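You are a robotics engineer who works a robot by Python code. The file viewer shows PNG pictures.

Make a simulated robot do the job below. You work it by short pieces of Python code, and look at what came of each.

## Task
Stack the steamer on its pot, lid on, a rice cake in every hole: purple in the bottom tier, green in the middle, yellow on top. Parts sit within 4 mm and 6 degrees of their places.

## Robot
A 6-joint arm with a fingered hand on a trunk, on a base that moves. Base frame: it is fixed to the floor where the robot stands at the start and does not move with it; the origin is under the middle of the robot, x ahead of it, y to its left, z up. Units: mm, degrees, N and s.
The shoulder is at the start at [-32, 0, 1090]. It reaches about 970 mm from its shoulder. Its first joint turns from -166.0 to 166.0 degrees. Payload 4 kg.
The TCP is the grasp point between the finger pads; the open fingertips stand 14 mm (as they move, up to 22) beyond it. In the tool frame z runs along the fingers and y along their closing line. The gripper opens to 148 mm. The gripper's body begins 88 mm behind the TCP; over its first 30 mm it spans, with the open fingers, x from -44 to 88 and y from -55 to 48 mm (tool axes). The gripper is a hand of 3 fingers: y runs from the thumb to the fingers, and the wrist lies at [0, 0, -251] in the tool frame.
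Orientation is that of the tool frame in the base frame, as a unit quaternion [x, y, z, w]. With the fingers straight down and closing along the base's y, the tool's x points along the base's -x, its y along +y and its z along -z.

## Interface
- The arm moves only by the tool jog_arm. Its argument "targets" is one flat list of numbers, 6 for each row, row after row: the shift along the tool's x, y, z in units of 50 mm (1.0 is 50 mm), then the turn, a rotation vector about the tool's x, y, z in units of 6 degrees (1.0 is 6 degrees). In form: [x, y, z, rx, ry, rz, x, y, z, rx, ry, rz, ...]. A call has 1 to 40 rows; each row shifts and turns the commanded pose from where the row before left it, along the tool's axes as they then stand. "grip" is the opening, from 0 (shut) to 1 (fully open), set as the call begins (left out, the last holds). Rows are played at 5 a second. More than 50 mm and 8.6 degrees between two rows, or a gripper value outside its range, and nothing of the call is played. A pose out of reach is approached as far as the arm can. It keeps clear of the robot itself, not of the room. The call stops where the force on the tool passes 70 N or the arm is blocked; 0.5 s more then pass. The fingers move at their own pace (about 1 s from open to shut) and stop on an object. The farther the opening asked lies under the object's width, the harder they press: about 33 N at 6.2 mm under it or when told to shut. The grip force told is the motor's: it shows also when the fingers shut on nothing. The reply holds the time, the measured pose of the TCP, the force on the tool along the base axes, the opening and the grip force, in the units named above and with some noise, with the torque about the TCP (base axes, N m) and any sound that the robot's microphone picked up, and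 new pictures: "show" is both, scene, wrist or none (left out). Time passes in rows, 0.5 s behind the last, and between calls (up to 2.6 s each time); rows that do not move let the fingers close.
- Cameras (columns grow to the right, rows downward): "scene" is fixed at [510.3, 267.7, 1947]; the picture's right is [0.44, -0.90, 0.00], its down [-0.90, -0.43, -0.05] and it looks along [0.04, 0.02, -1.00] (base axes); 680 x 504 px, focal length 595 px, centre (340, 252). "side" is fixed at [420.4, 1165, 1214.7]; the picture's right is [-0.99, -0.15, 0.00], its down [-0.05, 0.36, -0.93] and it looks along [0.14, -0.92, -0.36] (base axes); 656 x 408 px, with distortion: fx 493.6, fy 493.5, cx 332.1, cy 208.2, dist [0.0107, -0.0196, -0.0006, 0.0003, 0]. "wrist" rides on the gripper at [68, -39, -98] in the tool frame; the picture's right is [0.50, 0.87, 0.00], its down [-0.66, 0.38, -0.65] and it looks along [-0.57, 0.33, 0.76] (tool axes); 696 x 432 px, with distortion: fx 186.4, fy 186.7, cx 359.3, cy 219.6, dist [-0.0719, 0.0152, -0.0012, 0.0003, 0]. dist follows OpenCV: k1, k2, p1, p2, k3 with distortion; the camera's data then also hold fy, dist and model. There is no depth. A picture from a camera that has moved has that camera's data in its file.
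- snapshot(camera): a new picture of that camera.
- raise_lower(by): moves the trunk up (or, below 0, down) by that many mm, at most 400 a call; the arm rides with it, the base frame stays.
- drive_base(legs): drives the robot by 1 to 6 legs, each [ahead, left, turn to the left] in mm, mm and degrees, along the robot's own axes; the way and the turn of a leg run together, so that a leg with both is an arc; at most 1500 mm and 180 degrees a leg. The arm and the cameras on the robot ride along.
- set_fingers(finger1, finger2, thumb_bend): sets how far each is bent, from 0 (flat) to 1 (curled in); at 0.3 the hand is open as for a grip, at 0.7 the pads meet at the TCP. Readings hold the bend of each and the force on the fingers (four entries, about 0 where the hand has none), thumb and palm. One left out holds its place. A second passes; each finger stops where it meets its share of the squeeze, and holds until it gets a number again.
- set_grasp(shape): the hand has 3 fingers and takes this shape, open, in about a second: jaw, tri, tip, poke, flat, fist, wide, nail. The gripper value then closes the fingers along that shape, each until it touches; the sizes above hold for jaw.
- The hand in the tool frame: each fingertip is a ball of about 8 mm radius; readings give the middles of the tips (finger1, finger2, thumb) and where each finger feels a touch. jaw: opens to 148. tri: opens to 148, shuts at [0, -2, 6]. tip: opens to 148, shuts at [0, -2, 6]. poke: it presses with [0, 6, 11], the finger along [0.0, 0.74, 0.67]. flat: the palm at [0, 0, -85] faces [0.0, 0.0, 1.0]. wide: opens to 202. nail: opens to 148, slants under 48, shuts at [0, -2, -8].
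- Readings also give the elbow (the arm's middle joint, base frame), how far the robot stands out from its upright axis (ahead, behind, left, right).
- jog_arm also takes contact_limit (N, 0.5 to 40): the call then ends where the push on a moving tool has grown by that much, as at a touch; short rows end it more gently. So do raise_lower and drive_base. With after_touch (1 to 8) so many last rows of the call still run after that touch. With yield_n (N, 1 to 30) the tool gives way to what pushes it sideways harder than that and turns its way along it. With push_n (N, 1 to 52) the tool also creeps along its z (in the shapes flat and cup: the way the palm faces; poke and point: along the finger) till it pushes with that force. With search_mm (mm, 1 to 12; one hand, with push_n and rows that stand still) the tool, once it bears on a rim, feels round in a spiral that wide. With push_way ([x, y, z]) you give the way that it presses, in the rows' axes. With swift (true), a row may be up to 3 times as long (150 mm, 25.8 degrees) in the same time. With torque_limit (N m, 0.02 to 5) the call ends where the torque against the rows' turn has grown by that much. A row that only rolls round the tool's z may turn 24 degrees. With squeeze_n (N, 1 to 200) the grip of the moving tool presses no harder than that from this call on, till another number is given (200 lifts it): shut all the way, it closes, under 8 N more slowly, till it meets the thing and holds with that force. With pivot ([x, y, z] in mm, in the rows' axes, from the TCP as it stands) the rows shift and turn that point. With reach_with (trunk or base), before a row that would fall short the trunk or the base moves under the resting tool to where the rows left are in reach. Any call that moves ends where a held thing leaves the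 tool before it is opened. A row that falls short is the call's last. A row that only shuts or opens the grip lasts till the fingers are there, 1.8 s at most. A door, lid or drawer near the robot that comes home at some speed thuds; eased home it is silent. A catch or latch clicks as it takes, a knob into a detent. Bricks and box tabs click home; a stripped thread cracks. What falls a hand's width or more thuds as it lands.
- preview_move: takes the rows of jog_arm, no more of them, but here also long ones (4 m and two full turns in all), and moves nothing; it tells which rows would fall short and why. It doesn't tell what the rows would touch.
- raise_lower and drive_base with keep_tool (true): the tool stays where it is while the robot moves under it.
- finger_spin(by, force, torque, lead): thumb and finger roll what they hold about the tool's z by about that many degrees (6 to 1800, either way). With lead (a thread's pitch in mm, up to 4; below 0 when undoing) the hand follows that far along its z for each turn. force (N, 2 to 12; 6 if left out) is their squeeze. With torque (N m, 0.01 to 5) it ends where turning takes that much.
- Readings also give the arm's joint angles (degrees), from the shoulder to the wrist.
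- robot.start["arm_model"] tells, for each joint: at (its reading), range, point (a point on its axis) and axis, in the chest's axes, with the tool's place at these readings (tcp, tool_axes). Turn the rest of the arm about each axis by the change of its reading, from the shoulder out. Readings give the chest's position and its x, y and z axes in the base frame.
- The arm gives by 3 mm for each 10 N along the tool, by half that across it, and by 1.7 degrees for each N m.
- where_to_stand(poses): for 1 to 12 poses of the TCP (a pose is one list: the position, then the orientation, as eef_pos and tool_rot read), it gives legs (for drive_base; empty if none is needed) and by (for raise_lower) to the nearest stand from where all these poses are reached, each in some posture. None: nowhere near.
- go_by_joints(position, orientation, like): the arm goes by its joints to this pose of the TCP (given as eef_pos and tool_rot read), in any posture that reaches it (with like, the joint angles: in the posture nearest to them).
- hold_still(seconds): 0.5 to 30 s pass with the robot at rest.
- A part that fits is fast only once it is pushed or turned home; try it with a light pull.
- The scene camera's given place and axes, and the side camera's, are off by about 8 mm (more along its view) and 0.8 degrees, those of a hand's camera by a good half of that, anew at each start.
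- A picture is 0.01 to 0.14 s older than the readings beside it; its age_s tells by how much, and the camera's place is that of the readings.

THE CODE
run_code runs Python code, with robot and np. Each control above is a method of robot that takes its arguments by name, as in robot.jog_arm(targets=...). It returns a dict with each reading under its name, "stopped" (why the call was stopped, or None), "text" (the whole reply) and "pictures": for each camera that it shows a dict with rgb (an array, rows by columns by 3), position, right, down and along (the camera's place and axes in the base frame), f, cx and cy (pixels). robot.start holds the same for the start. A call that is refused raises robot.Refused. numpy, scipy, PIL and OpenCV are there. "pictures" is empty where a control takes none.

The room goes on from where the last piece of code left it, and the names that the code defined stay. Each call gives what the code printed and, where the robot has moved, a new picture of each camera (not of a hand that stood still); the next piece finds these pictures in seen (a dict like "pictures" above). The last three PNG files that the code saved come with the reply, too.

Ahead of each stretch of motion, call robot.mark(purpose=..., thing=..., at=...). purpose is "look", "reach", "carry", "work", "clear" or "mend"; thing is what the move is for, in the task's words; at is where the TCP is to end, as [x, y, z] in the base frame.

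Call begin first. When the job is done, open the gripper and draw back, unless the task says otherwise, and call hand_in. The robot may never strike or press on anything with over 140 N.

Request:
begin()

```text
The code runs in /workdir/runs/start0.
time_s: 0.0
eef_pos: [401.5, -4.3, 1127.6]
tool_rot: [0.001, 1.0, 0.0, 0.0]
ft_force: [0.2, -0.1, 0.2]
torque: [0.05, 0.01, -0.03]
finger_gap: 147.9
finger_force: 0.1
shape: jaw
bend: [0.3, 0.3, 0.3]
finger forces: [0.0, 0.1, 0.1, 0.1, 0.0, 0.0]
fingertips: [[71.4, 41.2, 5.7], [-71.0, 41.1, 5.7], [0.2, -82.2, 6.3]]
joint angles: [0.8, -0.5, 0.0, 100.3, 0.1, 71.0, -90.8]
elbow: [60.3, 3.3, 1453.6]
trunk travel left (down, up): [-242.0, 75.0]
robot x, y, heading: [3.1, 0.2, -0.1]
stands out: [484.0, 296.0, 332.0, 260.0]
chest position: [-62.2, 0.4, 1094.5]
chest axes: [[0.9872, 0.0, -0.1595], [0.0, 1.0, 0.0], [0.1595, 0.0, 0.9872]]
at 0 s; pictures: scene, wrist, side
```

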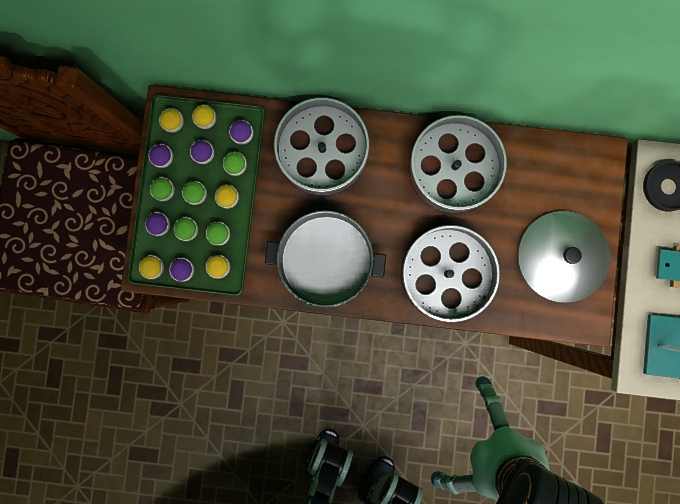

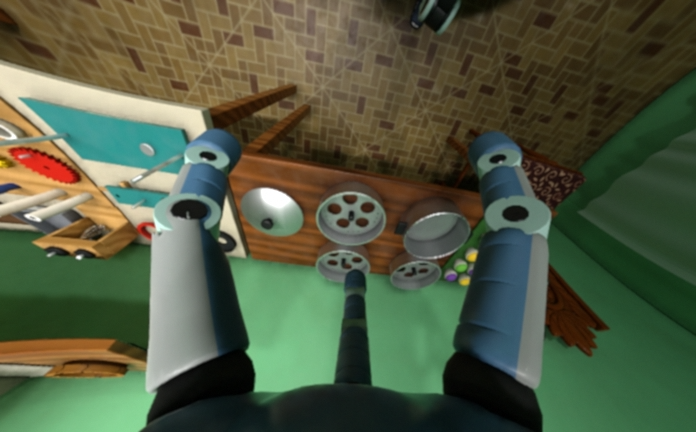

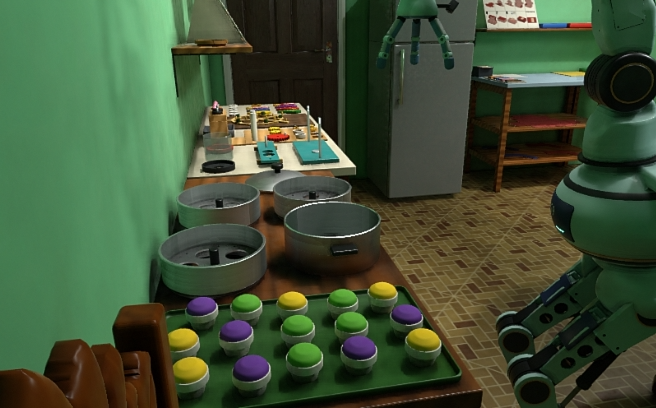

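```python
import numpy as np, cv2, json
from PIL import Image
st=robot.start
for k,v in st.items():
    if k not in('pictures','text'): print(k,v)
for c,p in st['pictures'].items():
    print(c,{k:v for k,v in p.items() if k!='rgb'})
def up(img,box,s,name):
    x0,y0,x1,y1=box
    im=cv2.resize(img[y0:y1,x0:x1],None,fx=s,fy=s,interpolation=cv2.INTER_CUBIC)
    Image.fromarray(im).save(name)
P0=st['pictures']
up(P0['scene']['rgb'],(110,70,400,330),4,'a.png')
up(P0['scene']['rgb'],(380,90,640,350),4,'b.png')
up(P0['side']['rgb'],(130,150,480,408),4,'c.png')
```

```text
stopped None
time_s 0.0
eef_pos [401.5, -4.3, 1127.6]
tool_rot [0.001, 1.0, 0.0, 0.0]
ft_force [0.2, -0.1, 0.2]
torque [0.05, 0.01, -0.03]
finger_gap 147.9
finger_force 0.1
shape jaw
bend [0.3, 0.3, 0.3]
finger forces [0.0, 0.1, 0.1, 0.1, 0.0, 0.0]
fingertips [[71.4, 41.2, 5.7], [-71.0, 41.1, 5.7], [0.2, -82.2, 6.3]]
joint angles [0.8, -0.5, 0.0, 100.3, 0.1, 71.0, -90.8]
elbow [60.3, 3.3, 1453.6]
trunk travel left (down, up) [-242.0, 75.0]
robot x, y, heading [3.1, 0.2, -0.1]
stands out [484.0, 296.0, 332.0, 260.0]
chest position [-62.2, 0.4, 1094.5]
chest axes [[0.9872, 0.0, -0.1595], [0.0, 1.0, 0.0], [0.1595, 0.0, 0.9872]]
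arm_model {'at': [0.77, -0.47, 0.0, 100.25, 0.13, 71.03, -90.8], 'range': [[-164.0, 164.0], [-84.0, 118.0], [0.0, 0.0], [2.0, 147.0], [-164.0, 164.0], [-115.0, 115.0], [-172.0, 172.0]], 'point': [[30.0, 0.0, -167.5], [30.0, 0.0, 0.0], [29.1, 0.0, 112.3], [64.9, -0.5, 374.7], [180.4, -2.0, 393.4], [411.9, -5.1, 353.5], [423.1, -5.1, 284.4]], 'axis': [[0.0, 0.0, -1.0], [0.0134, 0.9999, 0.0], [0.0, 0.0, 0.0], [0.0134, 0.9999, 0.0], [0.9854, -0.0132, -0.1699], [0.0138, 0.9999, 0.0022], [0.1597, -0.0001, -0.9872]], 'slides': [False, False, False, False, False, False, False], 'tcp': [452.0, -5.1, 106.0], 'tool_axes': [[-0.9872, -0.0001, -0.1597], [0.0, 1.0, -0.0001], [0.1597, -0.0001, -0.9872]]}
scene {'position': array([ 510.3,  267.7, 1947. ]), 'right': array([ 0.4351, -0.9004,  0.    ]), 'down': array([-0.8994, -0.4346, -0.0471]), 'along': array([ 0.0424,  0.0205, -0.9989]), 'f': 595.2, 'cx': 340.0, 'cy': 252.0, 'age_s': 0.105}
wrist {'position': array([ 331.2,  -45.4, 1225.8]), 'right': array([-4.995e-01,  8.664e-01, -4.000e-04]), 'down': array([0.6554, 0.3781, 0.6538]), 'along': array([ 0.5666,  0.3263, -0.7567]), 'f': 186.4, 'cx': 359.3, 'cy': 219.6, 'fy': 186.7, 'dist': array([-0.0719,  0.0152, -0.0012,  0.0003,  0.    ]), 'model': 'radial', 'age_s': 0.036}
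side {'position': array([ 420.4, 1165. , 1214.7]), 'right': array([-0.9894, -0.1453,  0.    ]), 'down': array([-0.0524,  0.3567, -0.9328]), 'along': array([ 0.1355, -0.9229, -0.3605]), 'f': 493.6, 'cx': 332.1, 'cy': 208.2, 'fy': 493.5, 'dist': array([ 0.0107, -0.0196, -0.0006,  0.0003,  0.    ]), 'model': 'radial', 'age_s': 0.055}
at 0 s; pictures: a.png, b.png, c.png
```

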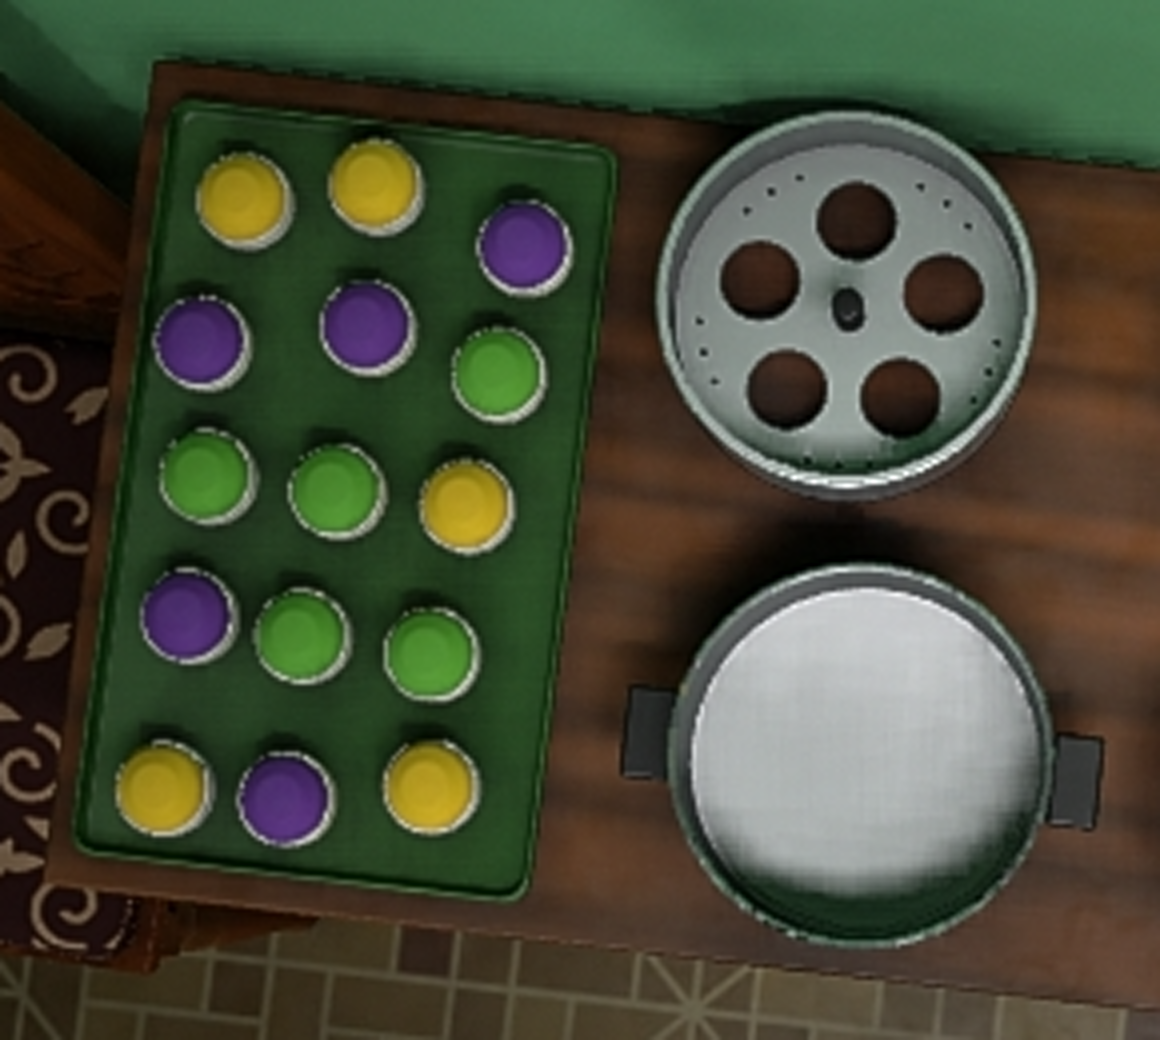

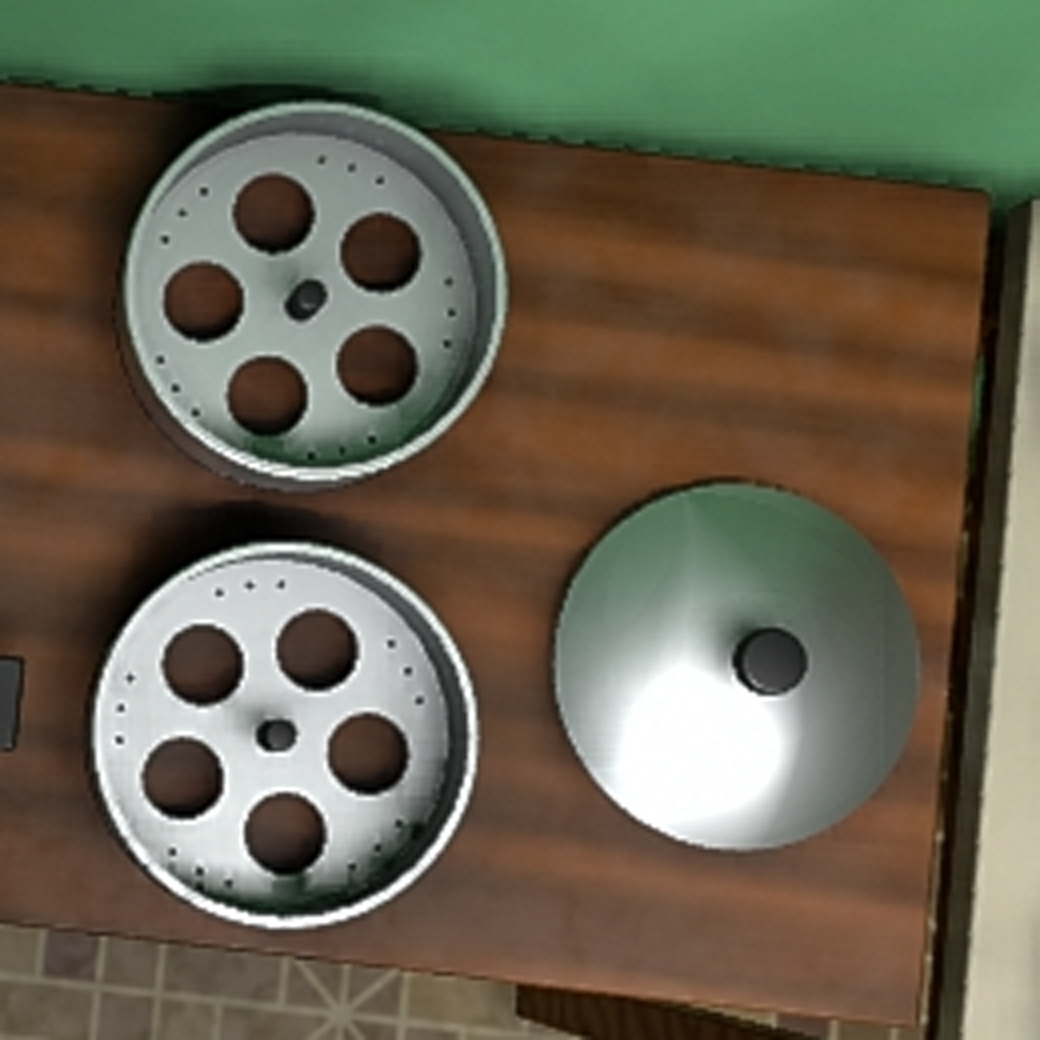

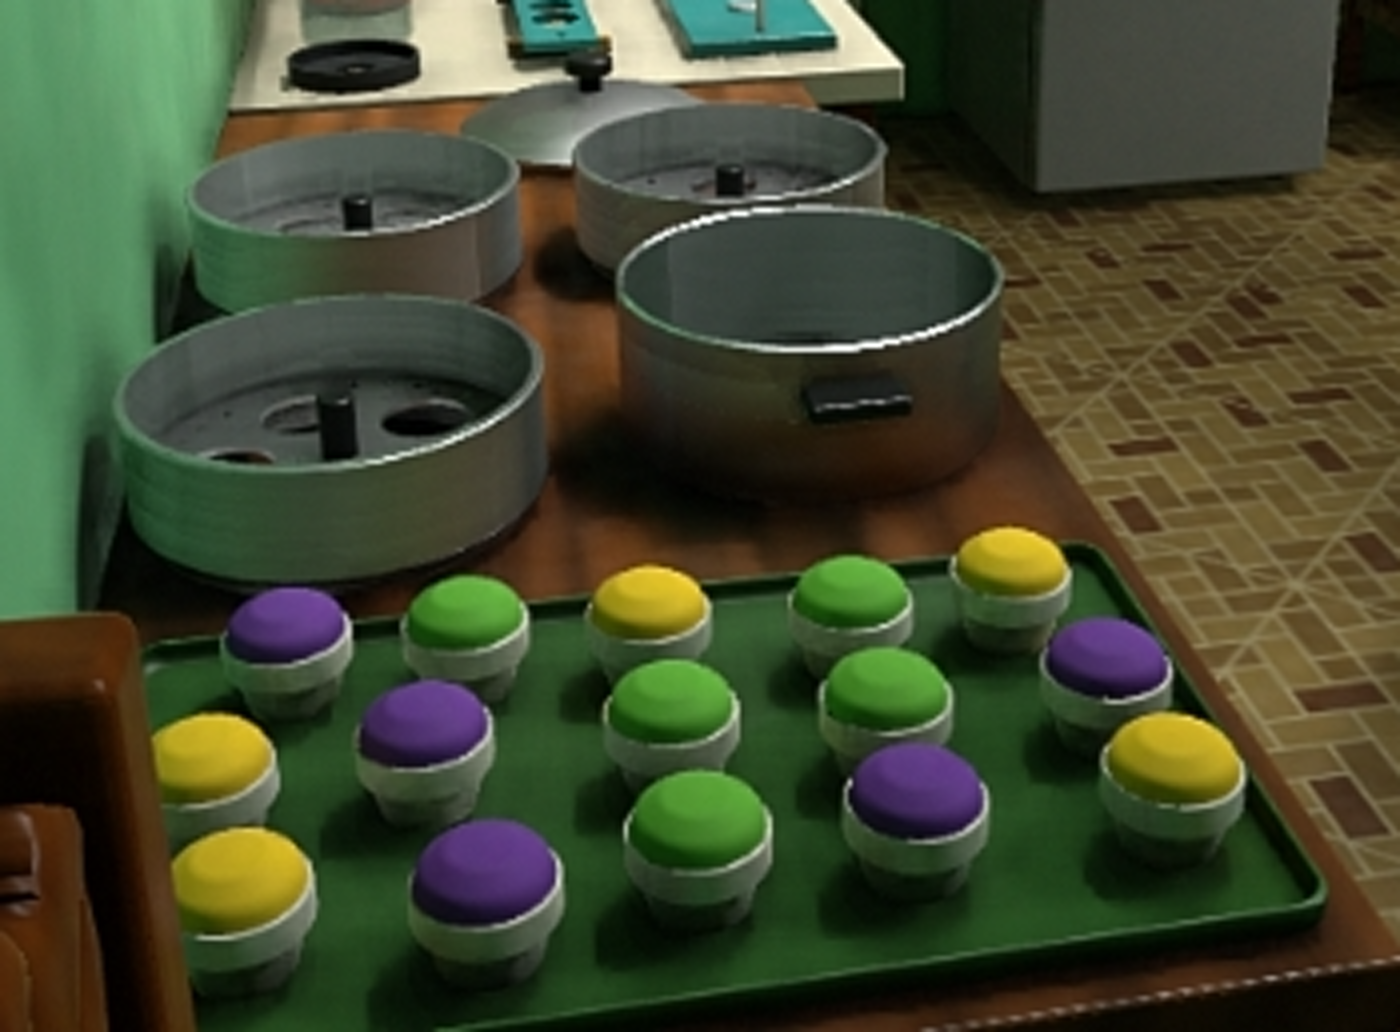

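```python
def avg(cam,n=8):
    ims=[]
    for i in range(n):
        r=robot.snapshot(camera=cam)
        p=r['pictures'][cam]
        ims.append(p['rgb'].astype(np.float32))
    p=dict(p); p['rgbf']=np.mean(ims,0); p['rgb']=np.clip(p['rgbf']+0.5,0,255).astype(np.uint8)
    return p,r
S0,r=avg('scene'); D0,r=avg('side'); W0,r=avg('wrist')
print(r['text'])
print(np.std(S0['rgbf']-P0['scene']['rgb']))
up(W0['rgb'],(200,130,520,320),4,'a.png')
up(D0['rgb'],(150,150,400,310),6,'b.png')
up(S0['rgb'],(400,350,620,504),5,'c.png')
```

```text
taken
0.8138955
at 0 s; pictures: a.png, b.png, c.png
```

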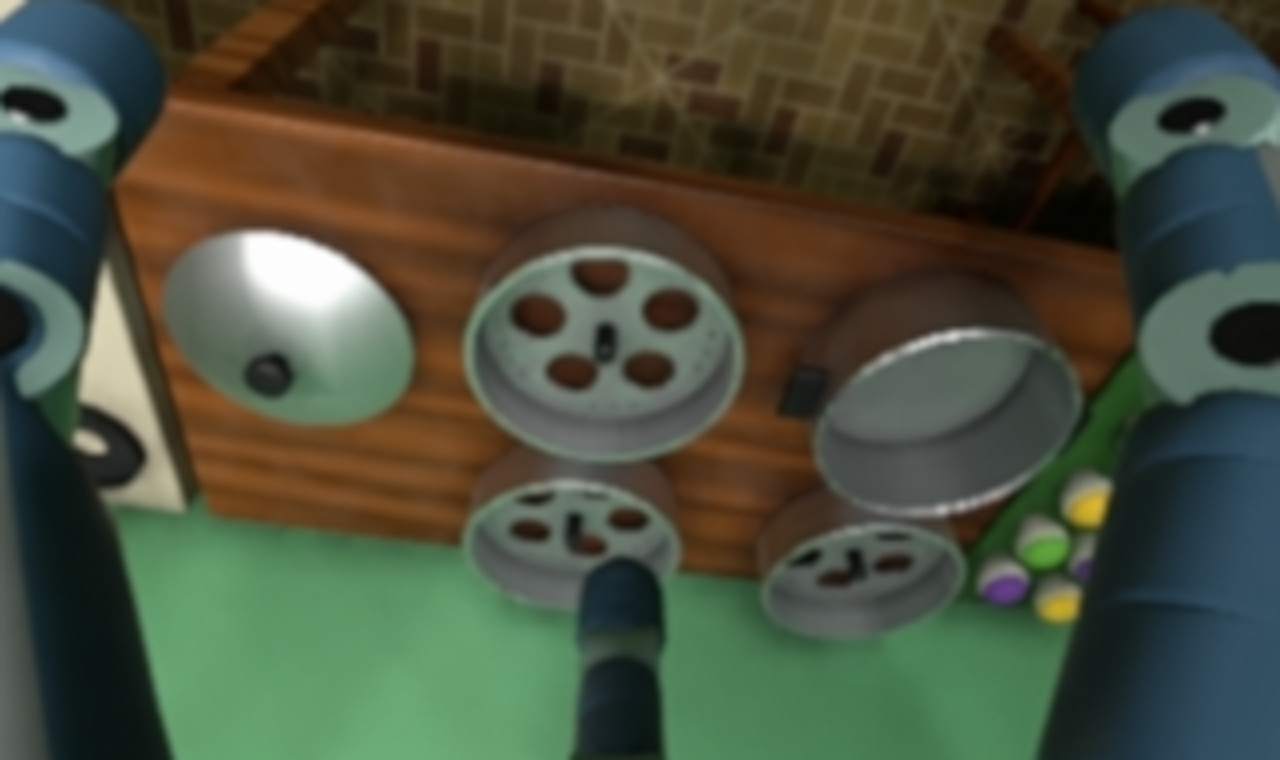

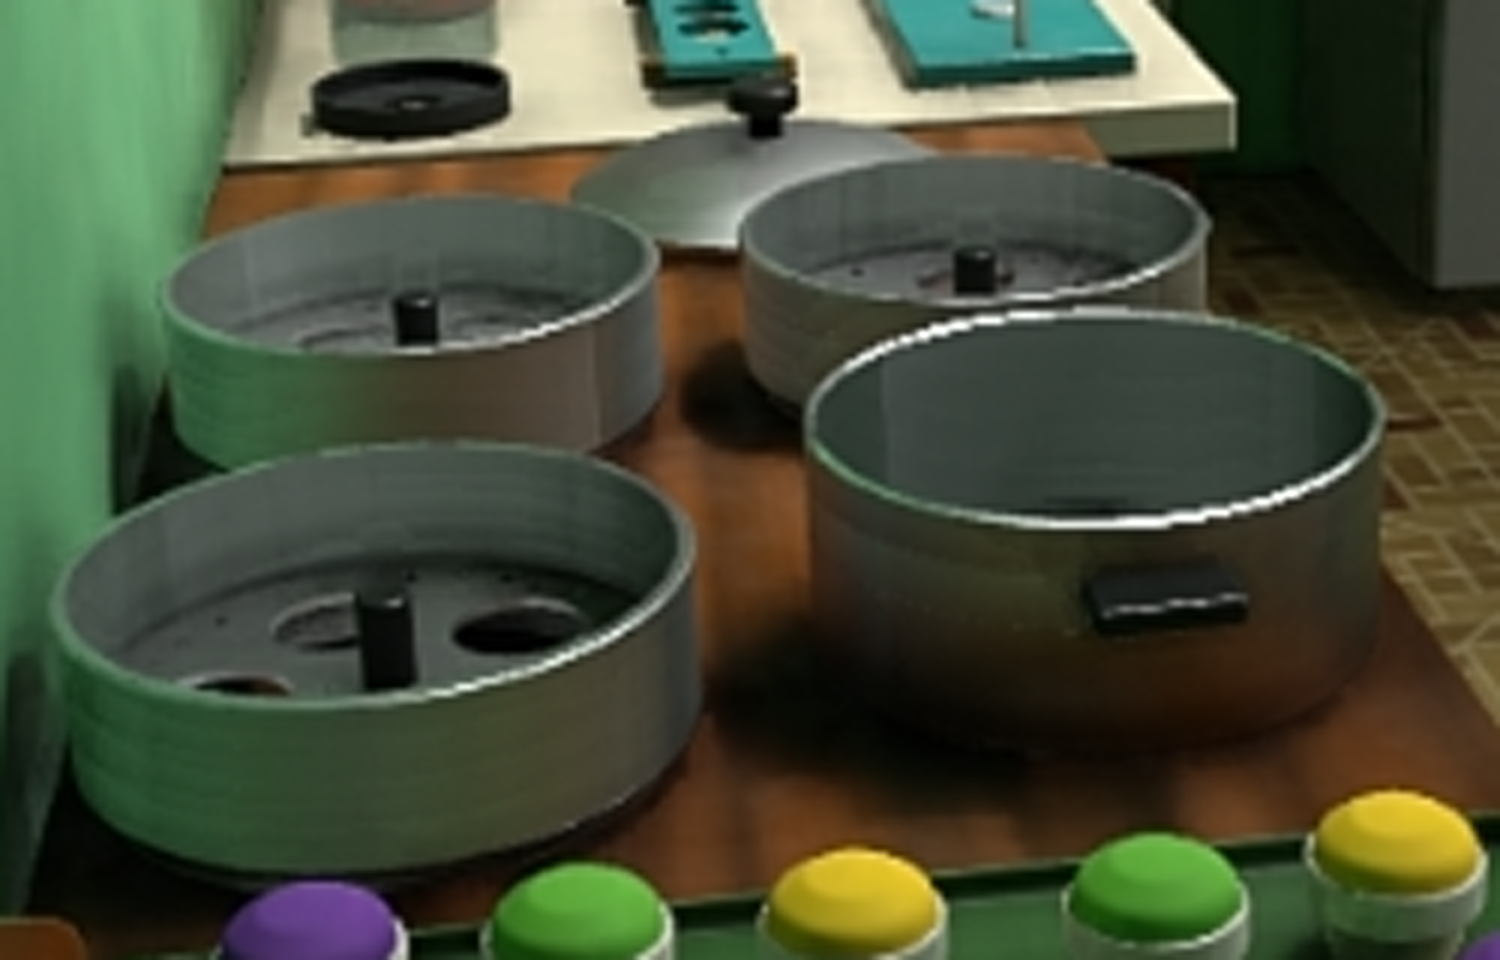

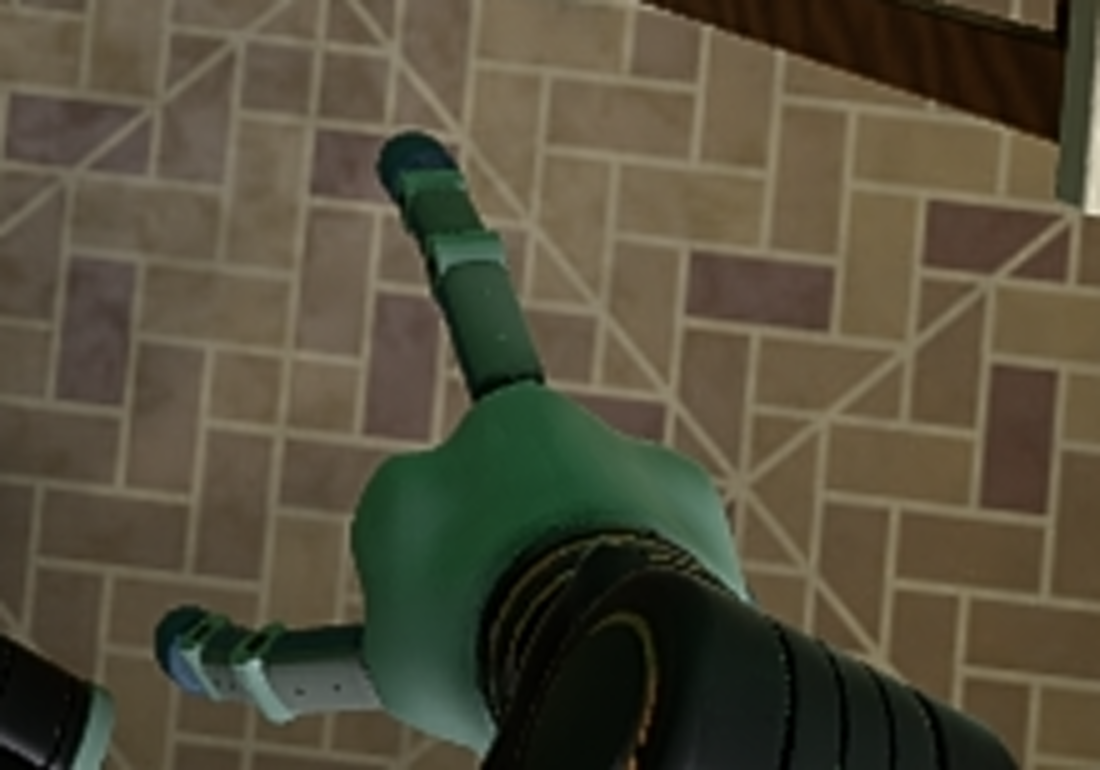

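```python
from scipy.spatial.transform import Rotation as Rot
from scipy.optimize import least_squares
class Cam:
    def __init__(s,p,d=None):
        s.pos=np.array(p['position'],float)
        R=np.array([p['right'],p['down'],p['along']],float)
        u,_,vt=np.linalg.svd(R); s.R=u@vt
        s.fx=p['f']; s.fy=p.get('fy',p['f']); s.cx=p['cx']; s.cy=p['cy']
        s.dist=np.array(p.get('dist',np.zeros(5)),float)
        if d is not None:
            s.pos=s.pos+s.R.T@np.array(d[:3]); s.R=Rot.from_rotvec(np.radians(d[3:6])).as_matrix()@s.R
    def proj(s,X):
        X=np.asarray(X,float); c=(X-s.pos)@s.R.T
        x=c[...,0]/c[...,2]; y=c[...,1]/c[...,2]
        k1,k2,p1,p2,k3=s.dist; r2=x*x+y*y; g=1+k1*r2+k2*r2**2+k3*r2**3
        xd=x*g+2*p1*x*y+p2*(r2+2*x*x); yd=y*g+p1*(r2+2*y*y)+2*p2*x*y
        return np.stack([s.fx*xd+s.cx-0.5,s.fy*yd+s.cy-0.5],-1)   # pixel-index coordinates
    def ray(s,uv):
        uv=np.asarray(uv,float)
        xd=(uv[...,0]+0.5-s.cx)/s.fx; yd=(uv[...,1]+0.5-s.cy)/s.fy
        k1,k2,p1,p2,k3=s.dist; x,y=xd.copy(),yd.copy()
        for i in range(40):
            r2=x*x+y*y; g=1+k1*r2+k2*r2**2+k3*r2**3
            x=(xd-2*p1*x*y-p2*(r2+2*x*x))/g; y=(yd-p1*(r2+2*y*y)-2*p2*x*y)/g
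        d=np.stack([x,y,np.ones_like(x)],-1)@s.R
        return d/np.linalg.norm(d,axis=-1,keepdims=True)
    def atz(s,uv,z):
        d=s.ray(uv); t=(z-s.pos[2])/d[...,2]; return s.pos+d*t[...,None]
def tri(obs):
    A=np.zeros((3,3));b=np.zeros(3)
    for c,uv in obs:
        d=c.ray(uv); M=np.eye(3)-np.outer(d,d); A+=M; b+=M@c.pos
    X=np.linalg.solve(A,b)
    return X,[np.round(c.proj(X)-uv,1) for c,uv in obs]
cs,cd,cw=Cam(S0),Cam(D0),Cam(W0)
def U(x,y,box,s): return np.array([box[0]+(x+0.5)/s-0.5,box[1]+(y+0.5)/s-0.5])
A_=lambda x,y:U(x,y,(110,70),4); B_=lambda x,y:U(x,y,(380,90),4); C_=lambda x,y:U(x,y,(130,150),4)
D_=lambda x,y:U(x,y,(150,150),6); W_=lambda x,y:U(x,y,(200,130),4)
np.set_printoptions(precision=1,suppress=True,linewidth=160)
print('postA',tri([(cs,A_(848,302)),(cd,D_(383,597))]))
print('postB',tri([(cs,B_(311,295)),(cd,D_(416,298))]))
print('postC',tri([(cs,B_(281,734)),(cd,D_(975,252))]))
print('postC w',tri([(cs,B_(281,734)),(cd,D_(975,252)),(cw,W_(604,352))]))
print('knob',tri([(cs,B_(772,660)),(cd,D_(762,88))]))
print('knob w',tri([(cs,B_(772,660)),(cd,D_(762,88)),(cw,W_(267,376))]))
print('cake y',tri([(cs,A_(429,786)),(cd,C_(1010,547))]))
print('cake y',tri([(cs,A_(160,788)),(cd,C_(1175,738))]))
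print('cake p',tri([(cs,A_(521,243)),(cd,C_(286,607))]))
print('cake y',tri([(cs,A_(241,197)),(cd,C_(240,855))]))
print('tray corner',tri([(cs,A_(82,848)),(cd,C_(1320,890))]))
print('tray corner',tri([(cs,A_(522,893)),(cd,C_(1085,546))]))
print('pot rim centre',tri([(cs,A_(862,755)),(cd,D_(1095,412))]))
print('tier A rim centre',tri([(cs,A_(847,300)),(cd,D_(375,565))]))
```

```text
postA (array([733.7, 411.9, 829.1]), [array([ 0.7, -4.8]), array([5.2, 0.7])])
postB (array([814.7, 164.9, 829. ]), [array([ 0.9, -5. ]), array([4.3, 0.6])])
postC (array([617.9,  87.9, 831.9]), [array([ 1. , -3.5]), array([2.9, 0.2])])
postC w (array([619. ,  94.1, 839.8]), [array([-0.9, -5.6]), array([ 2. , -2.2]), array([-0.3, -2.6])])
knob (array([ 749.8, -101.9,  838.1]), [array([ 1.2, -4.5]), array([3.1, 0.3])])
knob w (array([750.7, -97.9, 844.8]), [array([ 0.8, -6. ]), array([ 2.4, -1.7]), array([ 0.7, -2.4])])
cake y (array([436.4, 487.4, 823.4]), [array([ 0.8, -1.9]), array([ 2.6, -0. ])])
cake y (array([378. , 601.5, 821.6]), [array([ 0.5, -0.9]), array([ 1.5, -0. ])])
cake p (array([693.4, 566.7, 820.7]), [array([ 0.6, -5.1]), array([6.7, 0.7])])
cake y (array([655. , 698.5, 817.7]), [array([ 0.4, -5. ]), array([7.9, 0.6])])
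tray corner (array([331.4, 631.9, 789.9]), [array([ 0.4, -0.7]), array([ 1.2, -0. ])])
tray corner (array([407.2, 429.7, 793.2]), [array([ 0.8, -1.7]), array([ 2.2, -0. ])])
pot rim centre (array([539.4, 309. , 859.1]), [array([ 1., -3.]), array([3. , 0.1])])
tier A rim centre (array([733.7, 411.9, 839.3]), [array([ 0.8, -5.6]), array([6. , 0.8])])
at 0 s; pictures: none, as the robot has not moved
```

```python
def gam(img,g=0.6): return (255*(img.astype(np.float32)/255)**g).astype(np.uint8)
up(gam(D0['rgbf']),(360,0,480,85),11,'a.png')
up(gam(D0['rgbf']),(270,300,460,400),8,'b.png')
up(gam(W0['rgbf'],0.7),(100,90,600,432),3,'c.png')
```

```text
at 0 s; pictures: a.png, b.png, c.png
```

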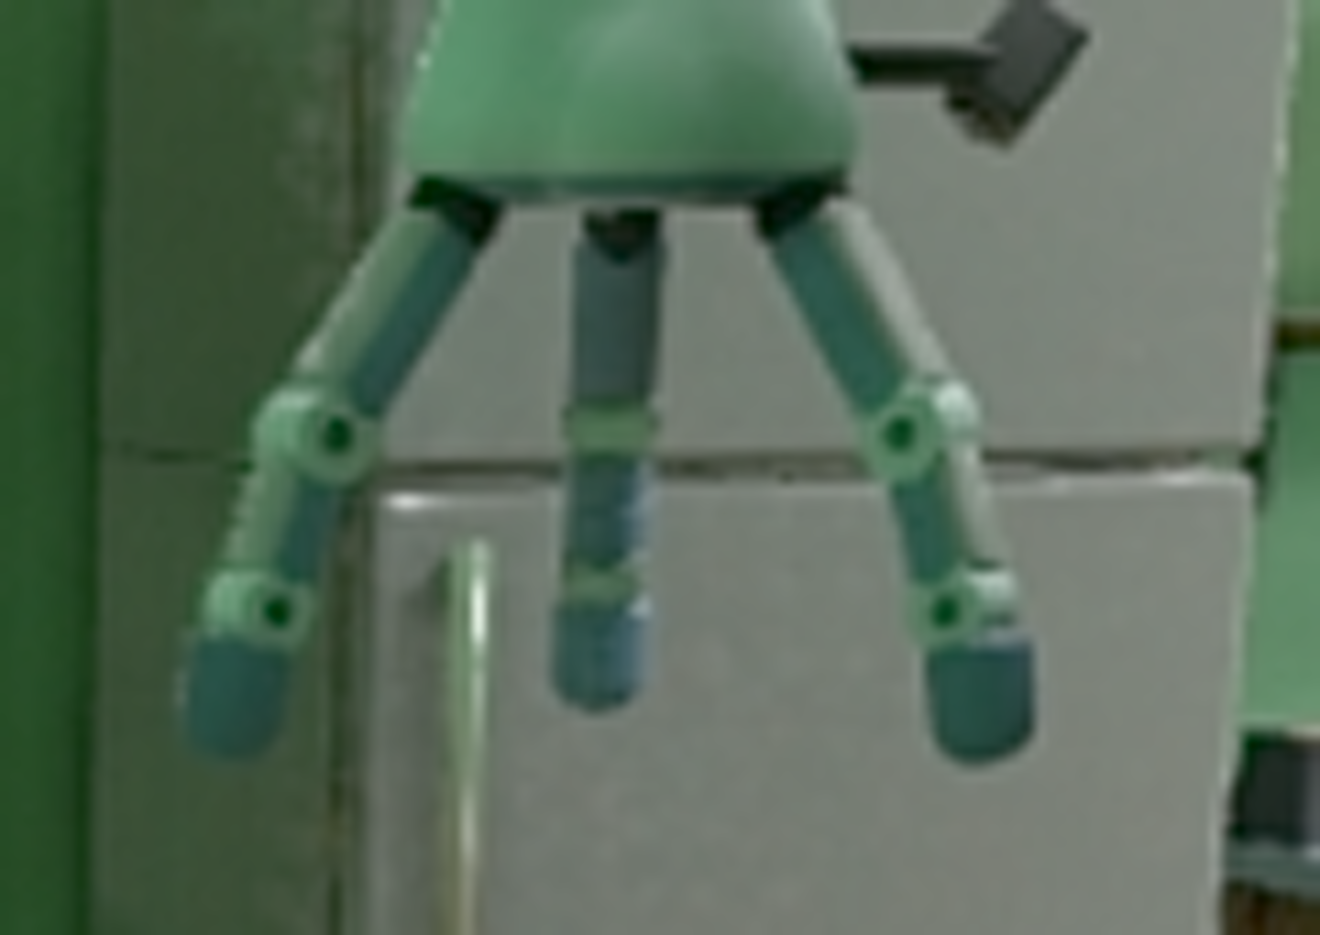

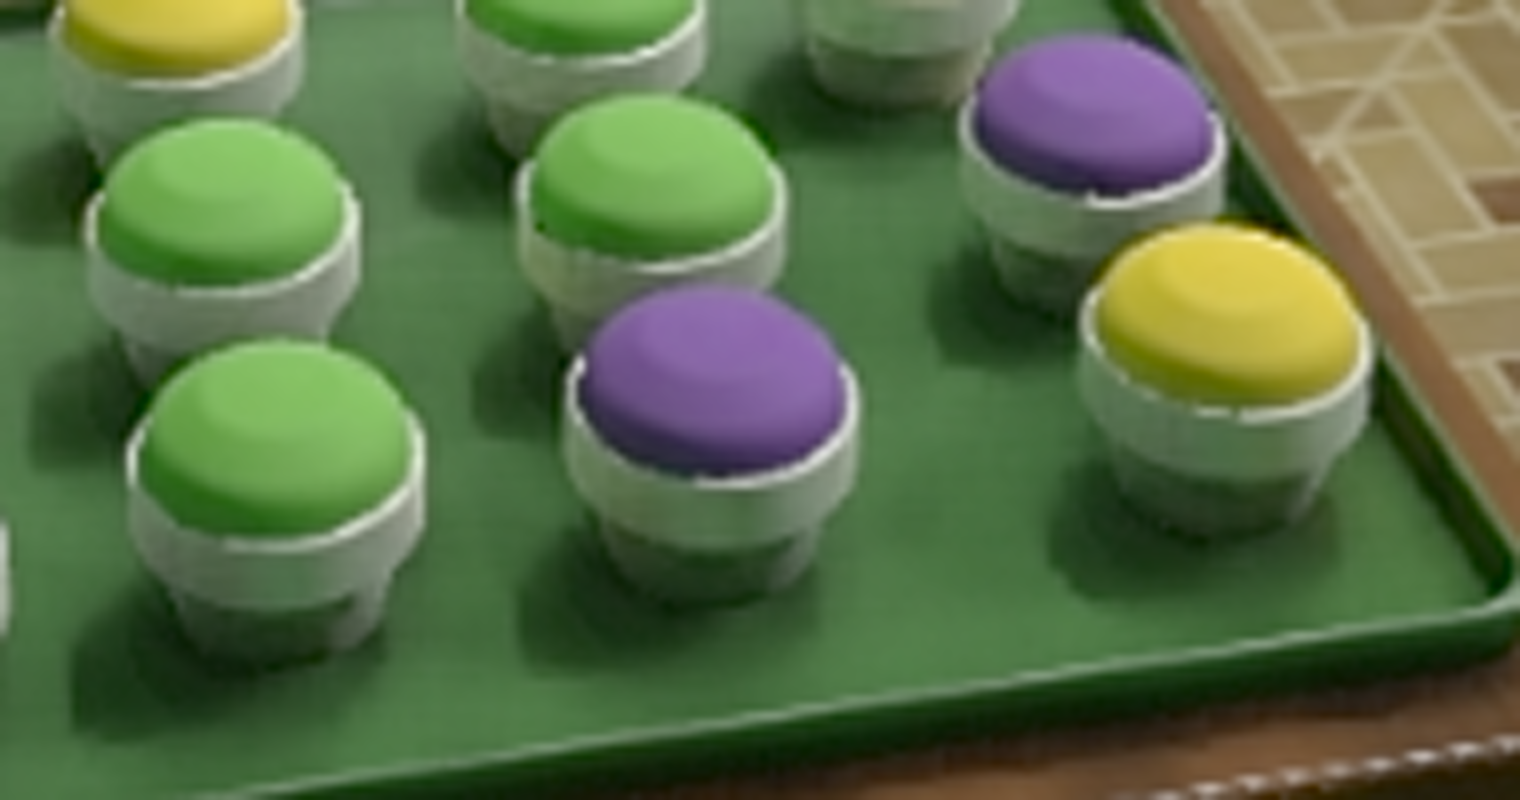

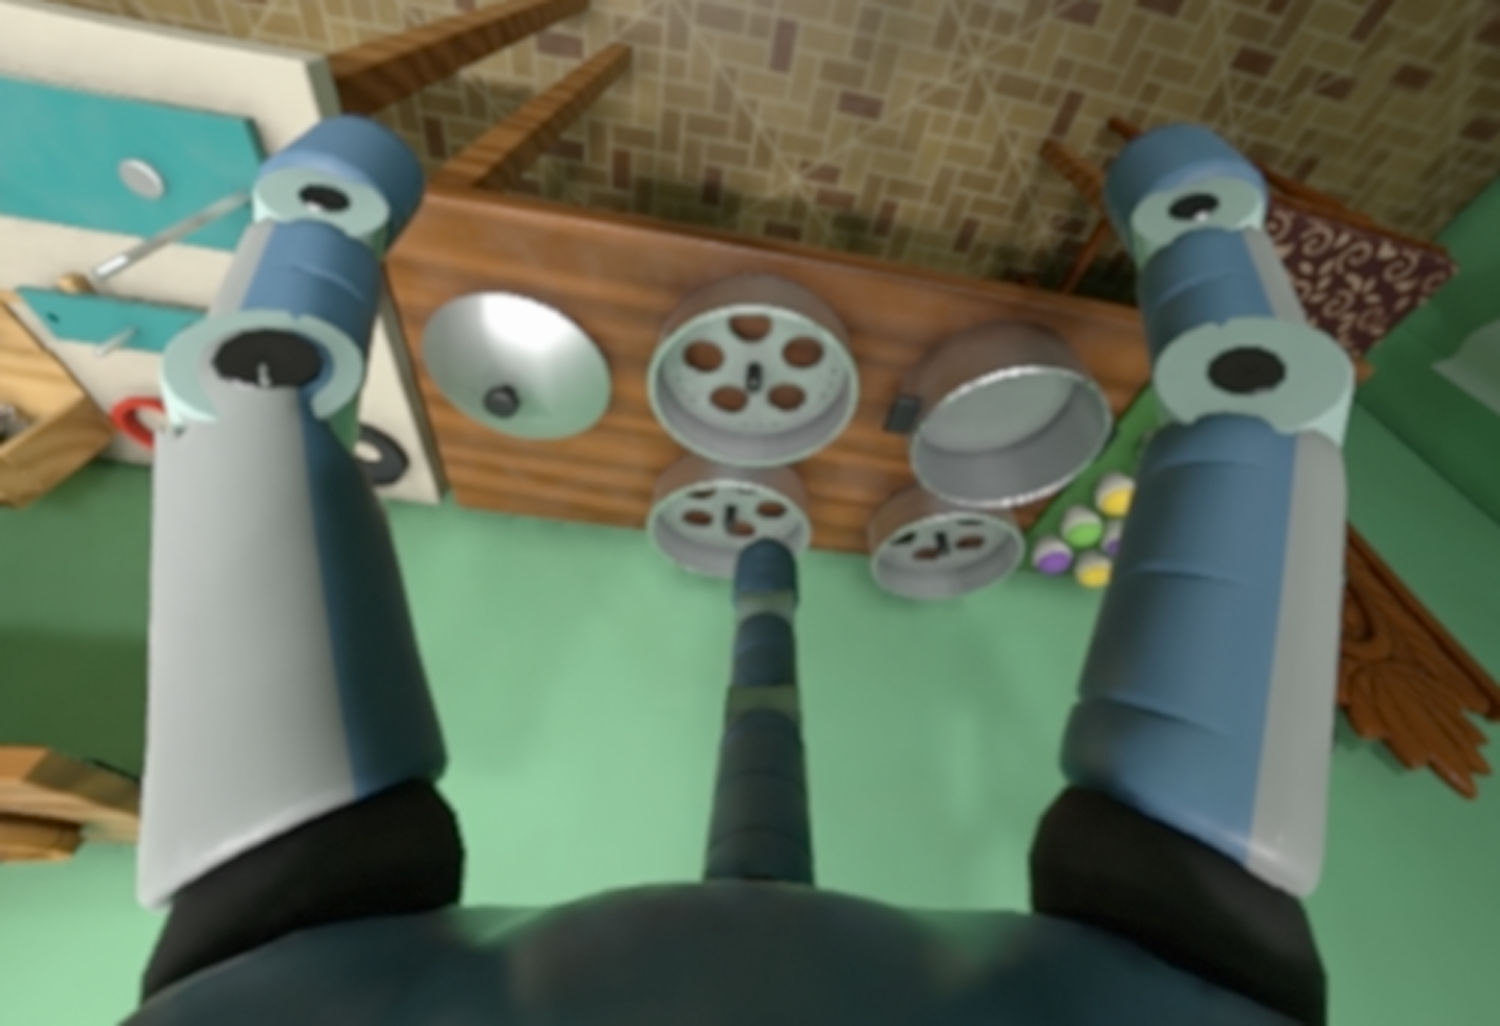

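```python
from scipy import ndimage as ndi
def colmask(img,col):
    f=img.astype(np.float32); r,g,b=f[...,0],f[...,1],f[...,2]
    hsv=cv2.cvtColor(np.clip(f,0,255).astype(np.uint8),cv2.COLOR_RGB2HSV).astype(int); h,s,v=hsv[...,0],hsv[...,1],hsv[...,2]
    if col=='p': return (h>120)&(h<150)&(s>80)&(v>35)
    if col=='y': return (h>18)&(h<34)&(s>150)&(v>90)
    if col=='g': return (h>42)&(h<60)&(s>130)&(v>85)
def blobs(img,col,box,amin,amax,S=4):
    x0,y0,x1,y1=box
    im=cv2.resize(img[y0:y1,x0:x1].astype(np.float32),None,fx=S,fy=S,interpolation=cv2.INTER_CUBIC)
    m=ndi.binary_opening(ndi.binary_fill_holes(colmask(im,col)),iterations=3)
    l,n=ndi.label(m); out=[]
    for i in range(1,n+1):
        ys,xs=np.nonzero(l==i); a=len(xs)/S/S
        if amin<a<amax: out.append((U(xs.mean(),ys.mean(),box,S),a))
    return out
np.set_printoptions(precision=2,suppress=True,linewidth=160)
for col in 'pgy':
    print(col,'scene',blobs(S0['rgbf'],col,(130,90,270,300),150,600))
    print(col,'side',blobs(D0['rgbf'],col,(160,270,460,400),200,1200))
    print(col,'wrist',blobs(W0['rgbf'],col,(440,240,480,292),30,200))
up(S0['rgb'],(265,90,385,205),10,'a.png')
up(gam(D0['rgbf'],0.5),(150,215,280,305),11,'b.png')
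up(gam(D0['rgbf'],0.5),(245,155,390,290),10,'c.png')
```

```text
p scene [(array([240.38, 130.91]), 331.75), (array([200.97, 150.88]), 331.5), (array([159.48, 154.8 ]), 331.625), (array([156.08, 223.43]), 338.125), (array([180.57, 269.28]), 342.25)]
p side [(array([201.47, 304.98]), 414.9375), (array([407.04, 313.22]), 399.8125), (array([236.17, 329.93]), 483.6875), (array([359.39, 346.33]), 534.125), (array([251.49, 366.63]), 635.3125)]
p wrist [(array([451.  , 277.14]), 49.5625)]
g scene [(array([233.79, 162.81]), 315.875), (array([160.89, 188.99]), 301.4375), (array([193.26, 192.3 ]), 317.6875), (array([184.71, 228.87]), 310.3125), (array([217.02, 233.22]), 318.9375)]
g side [(array([343.04, 296.32]), 326.8125), (array([246.64, 301.57]), 338.6875), (array([351.77, 319.99]), 398.0625), (array([298.26, 323.51]), 412.75), (array([305.27, 352.52]), 524.1875)]
g wrist [(array([461.02, 268.19]), 63.875)]
y scene [(array([203.  , 115.47]), 328.0625), (array([170.03, 119.2 ]), 322.1875), (array([225.86, 195.7 ]), 329.0), (array([216.97, 266.13]), 329.75), (array([149.85, 266.8 ]), 325.5)]
y side [(array([383.07, 288.83]), 328.375), (array([292.4 , 298.85]), 359.8125), (array([423.98, 337.51]), 481.9375), (array([182.03, 337.81]), 473.1875), (array([189.42, 368.14]), 624.375)]
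y wrist [(array([471.99, 257.36]), 58.375), (array([464.56, 281.82]), 39.375)]
at 0 s; pictures: a.png, b.png, c.png
```

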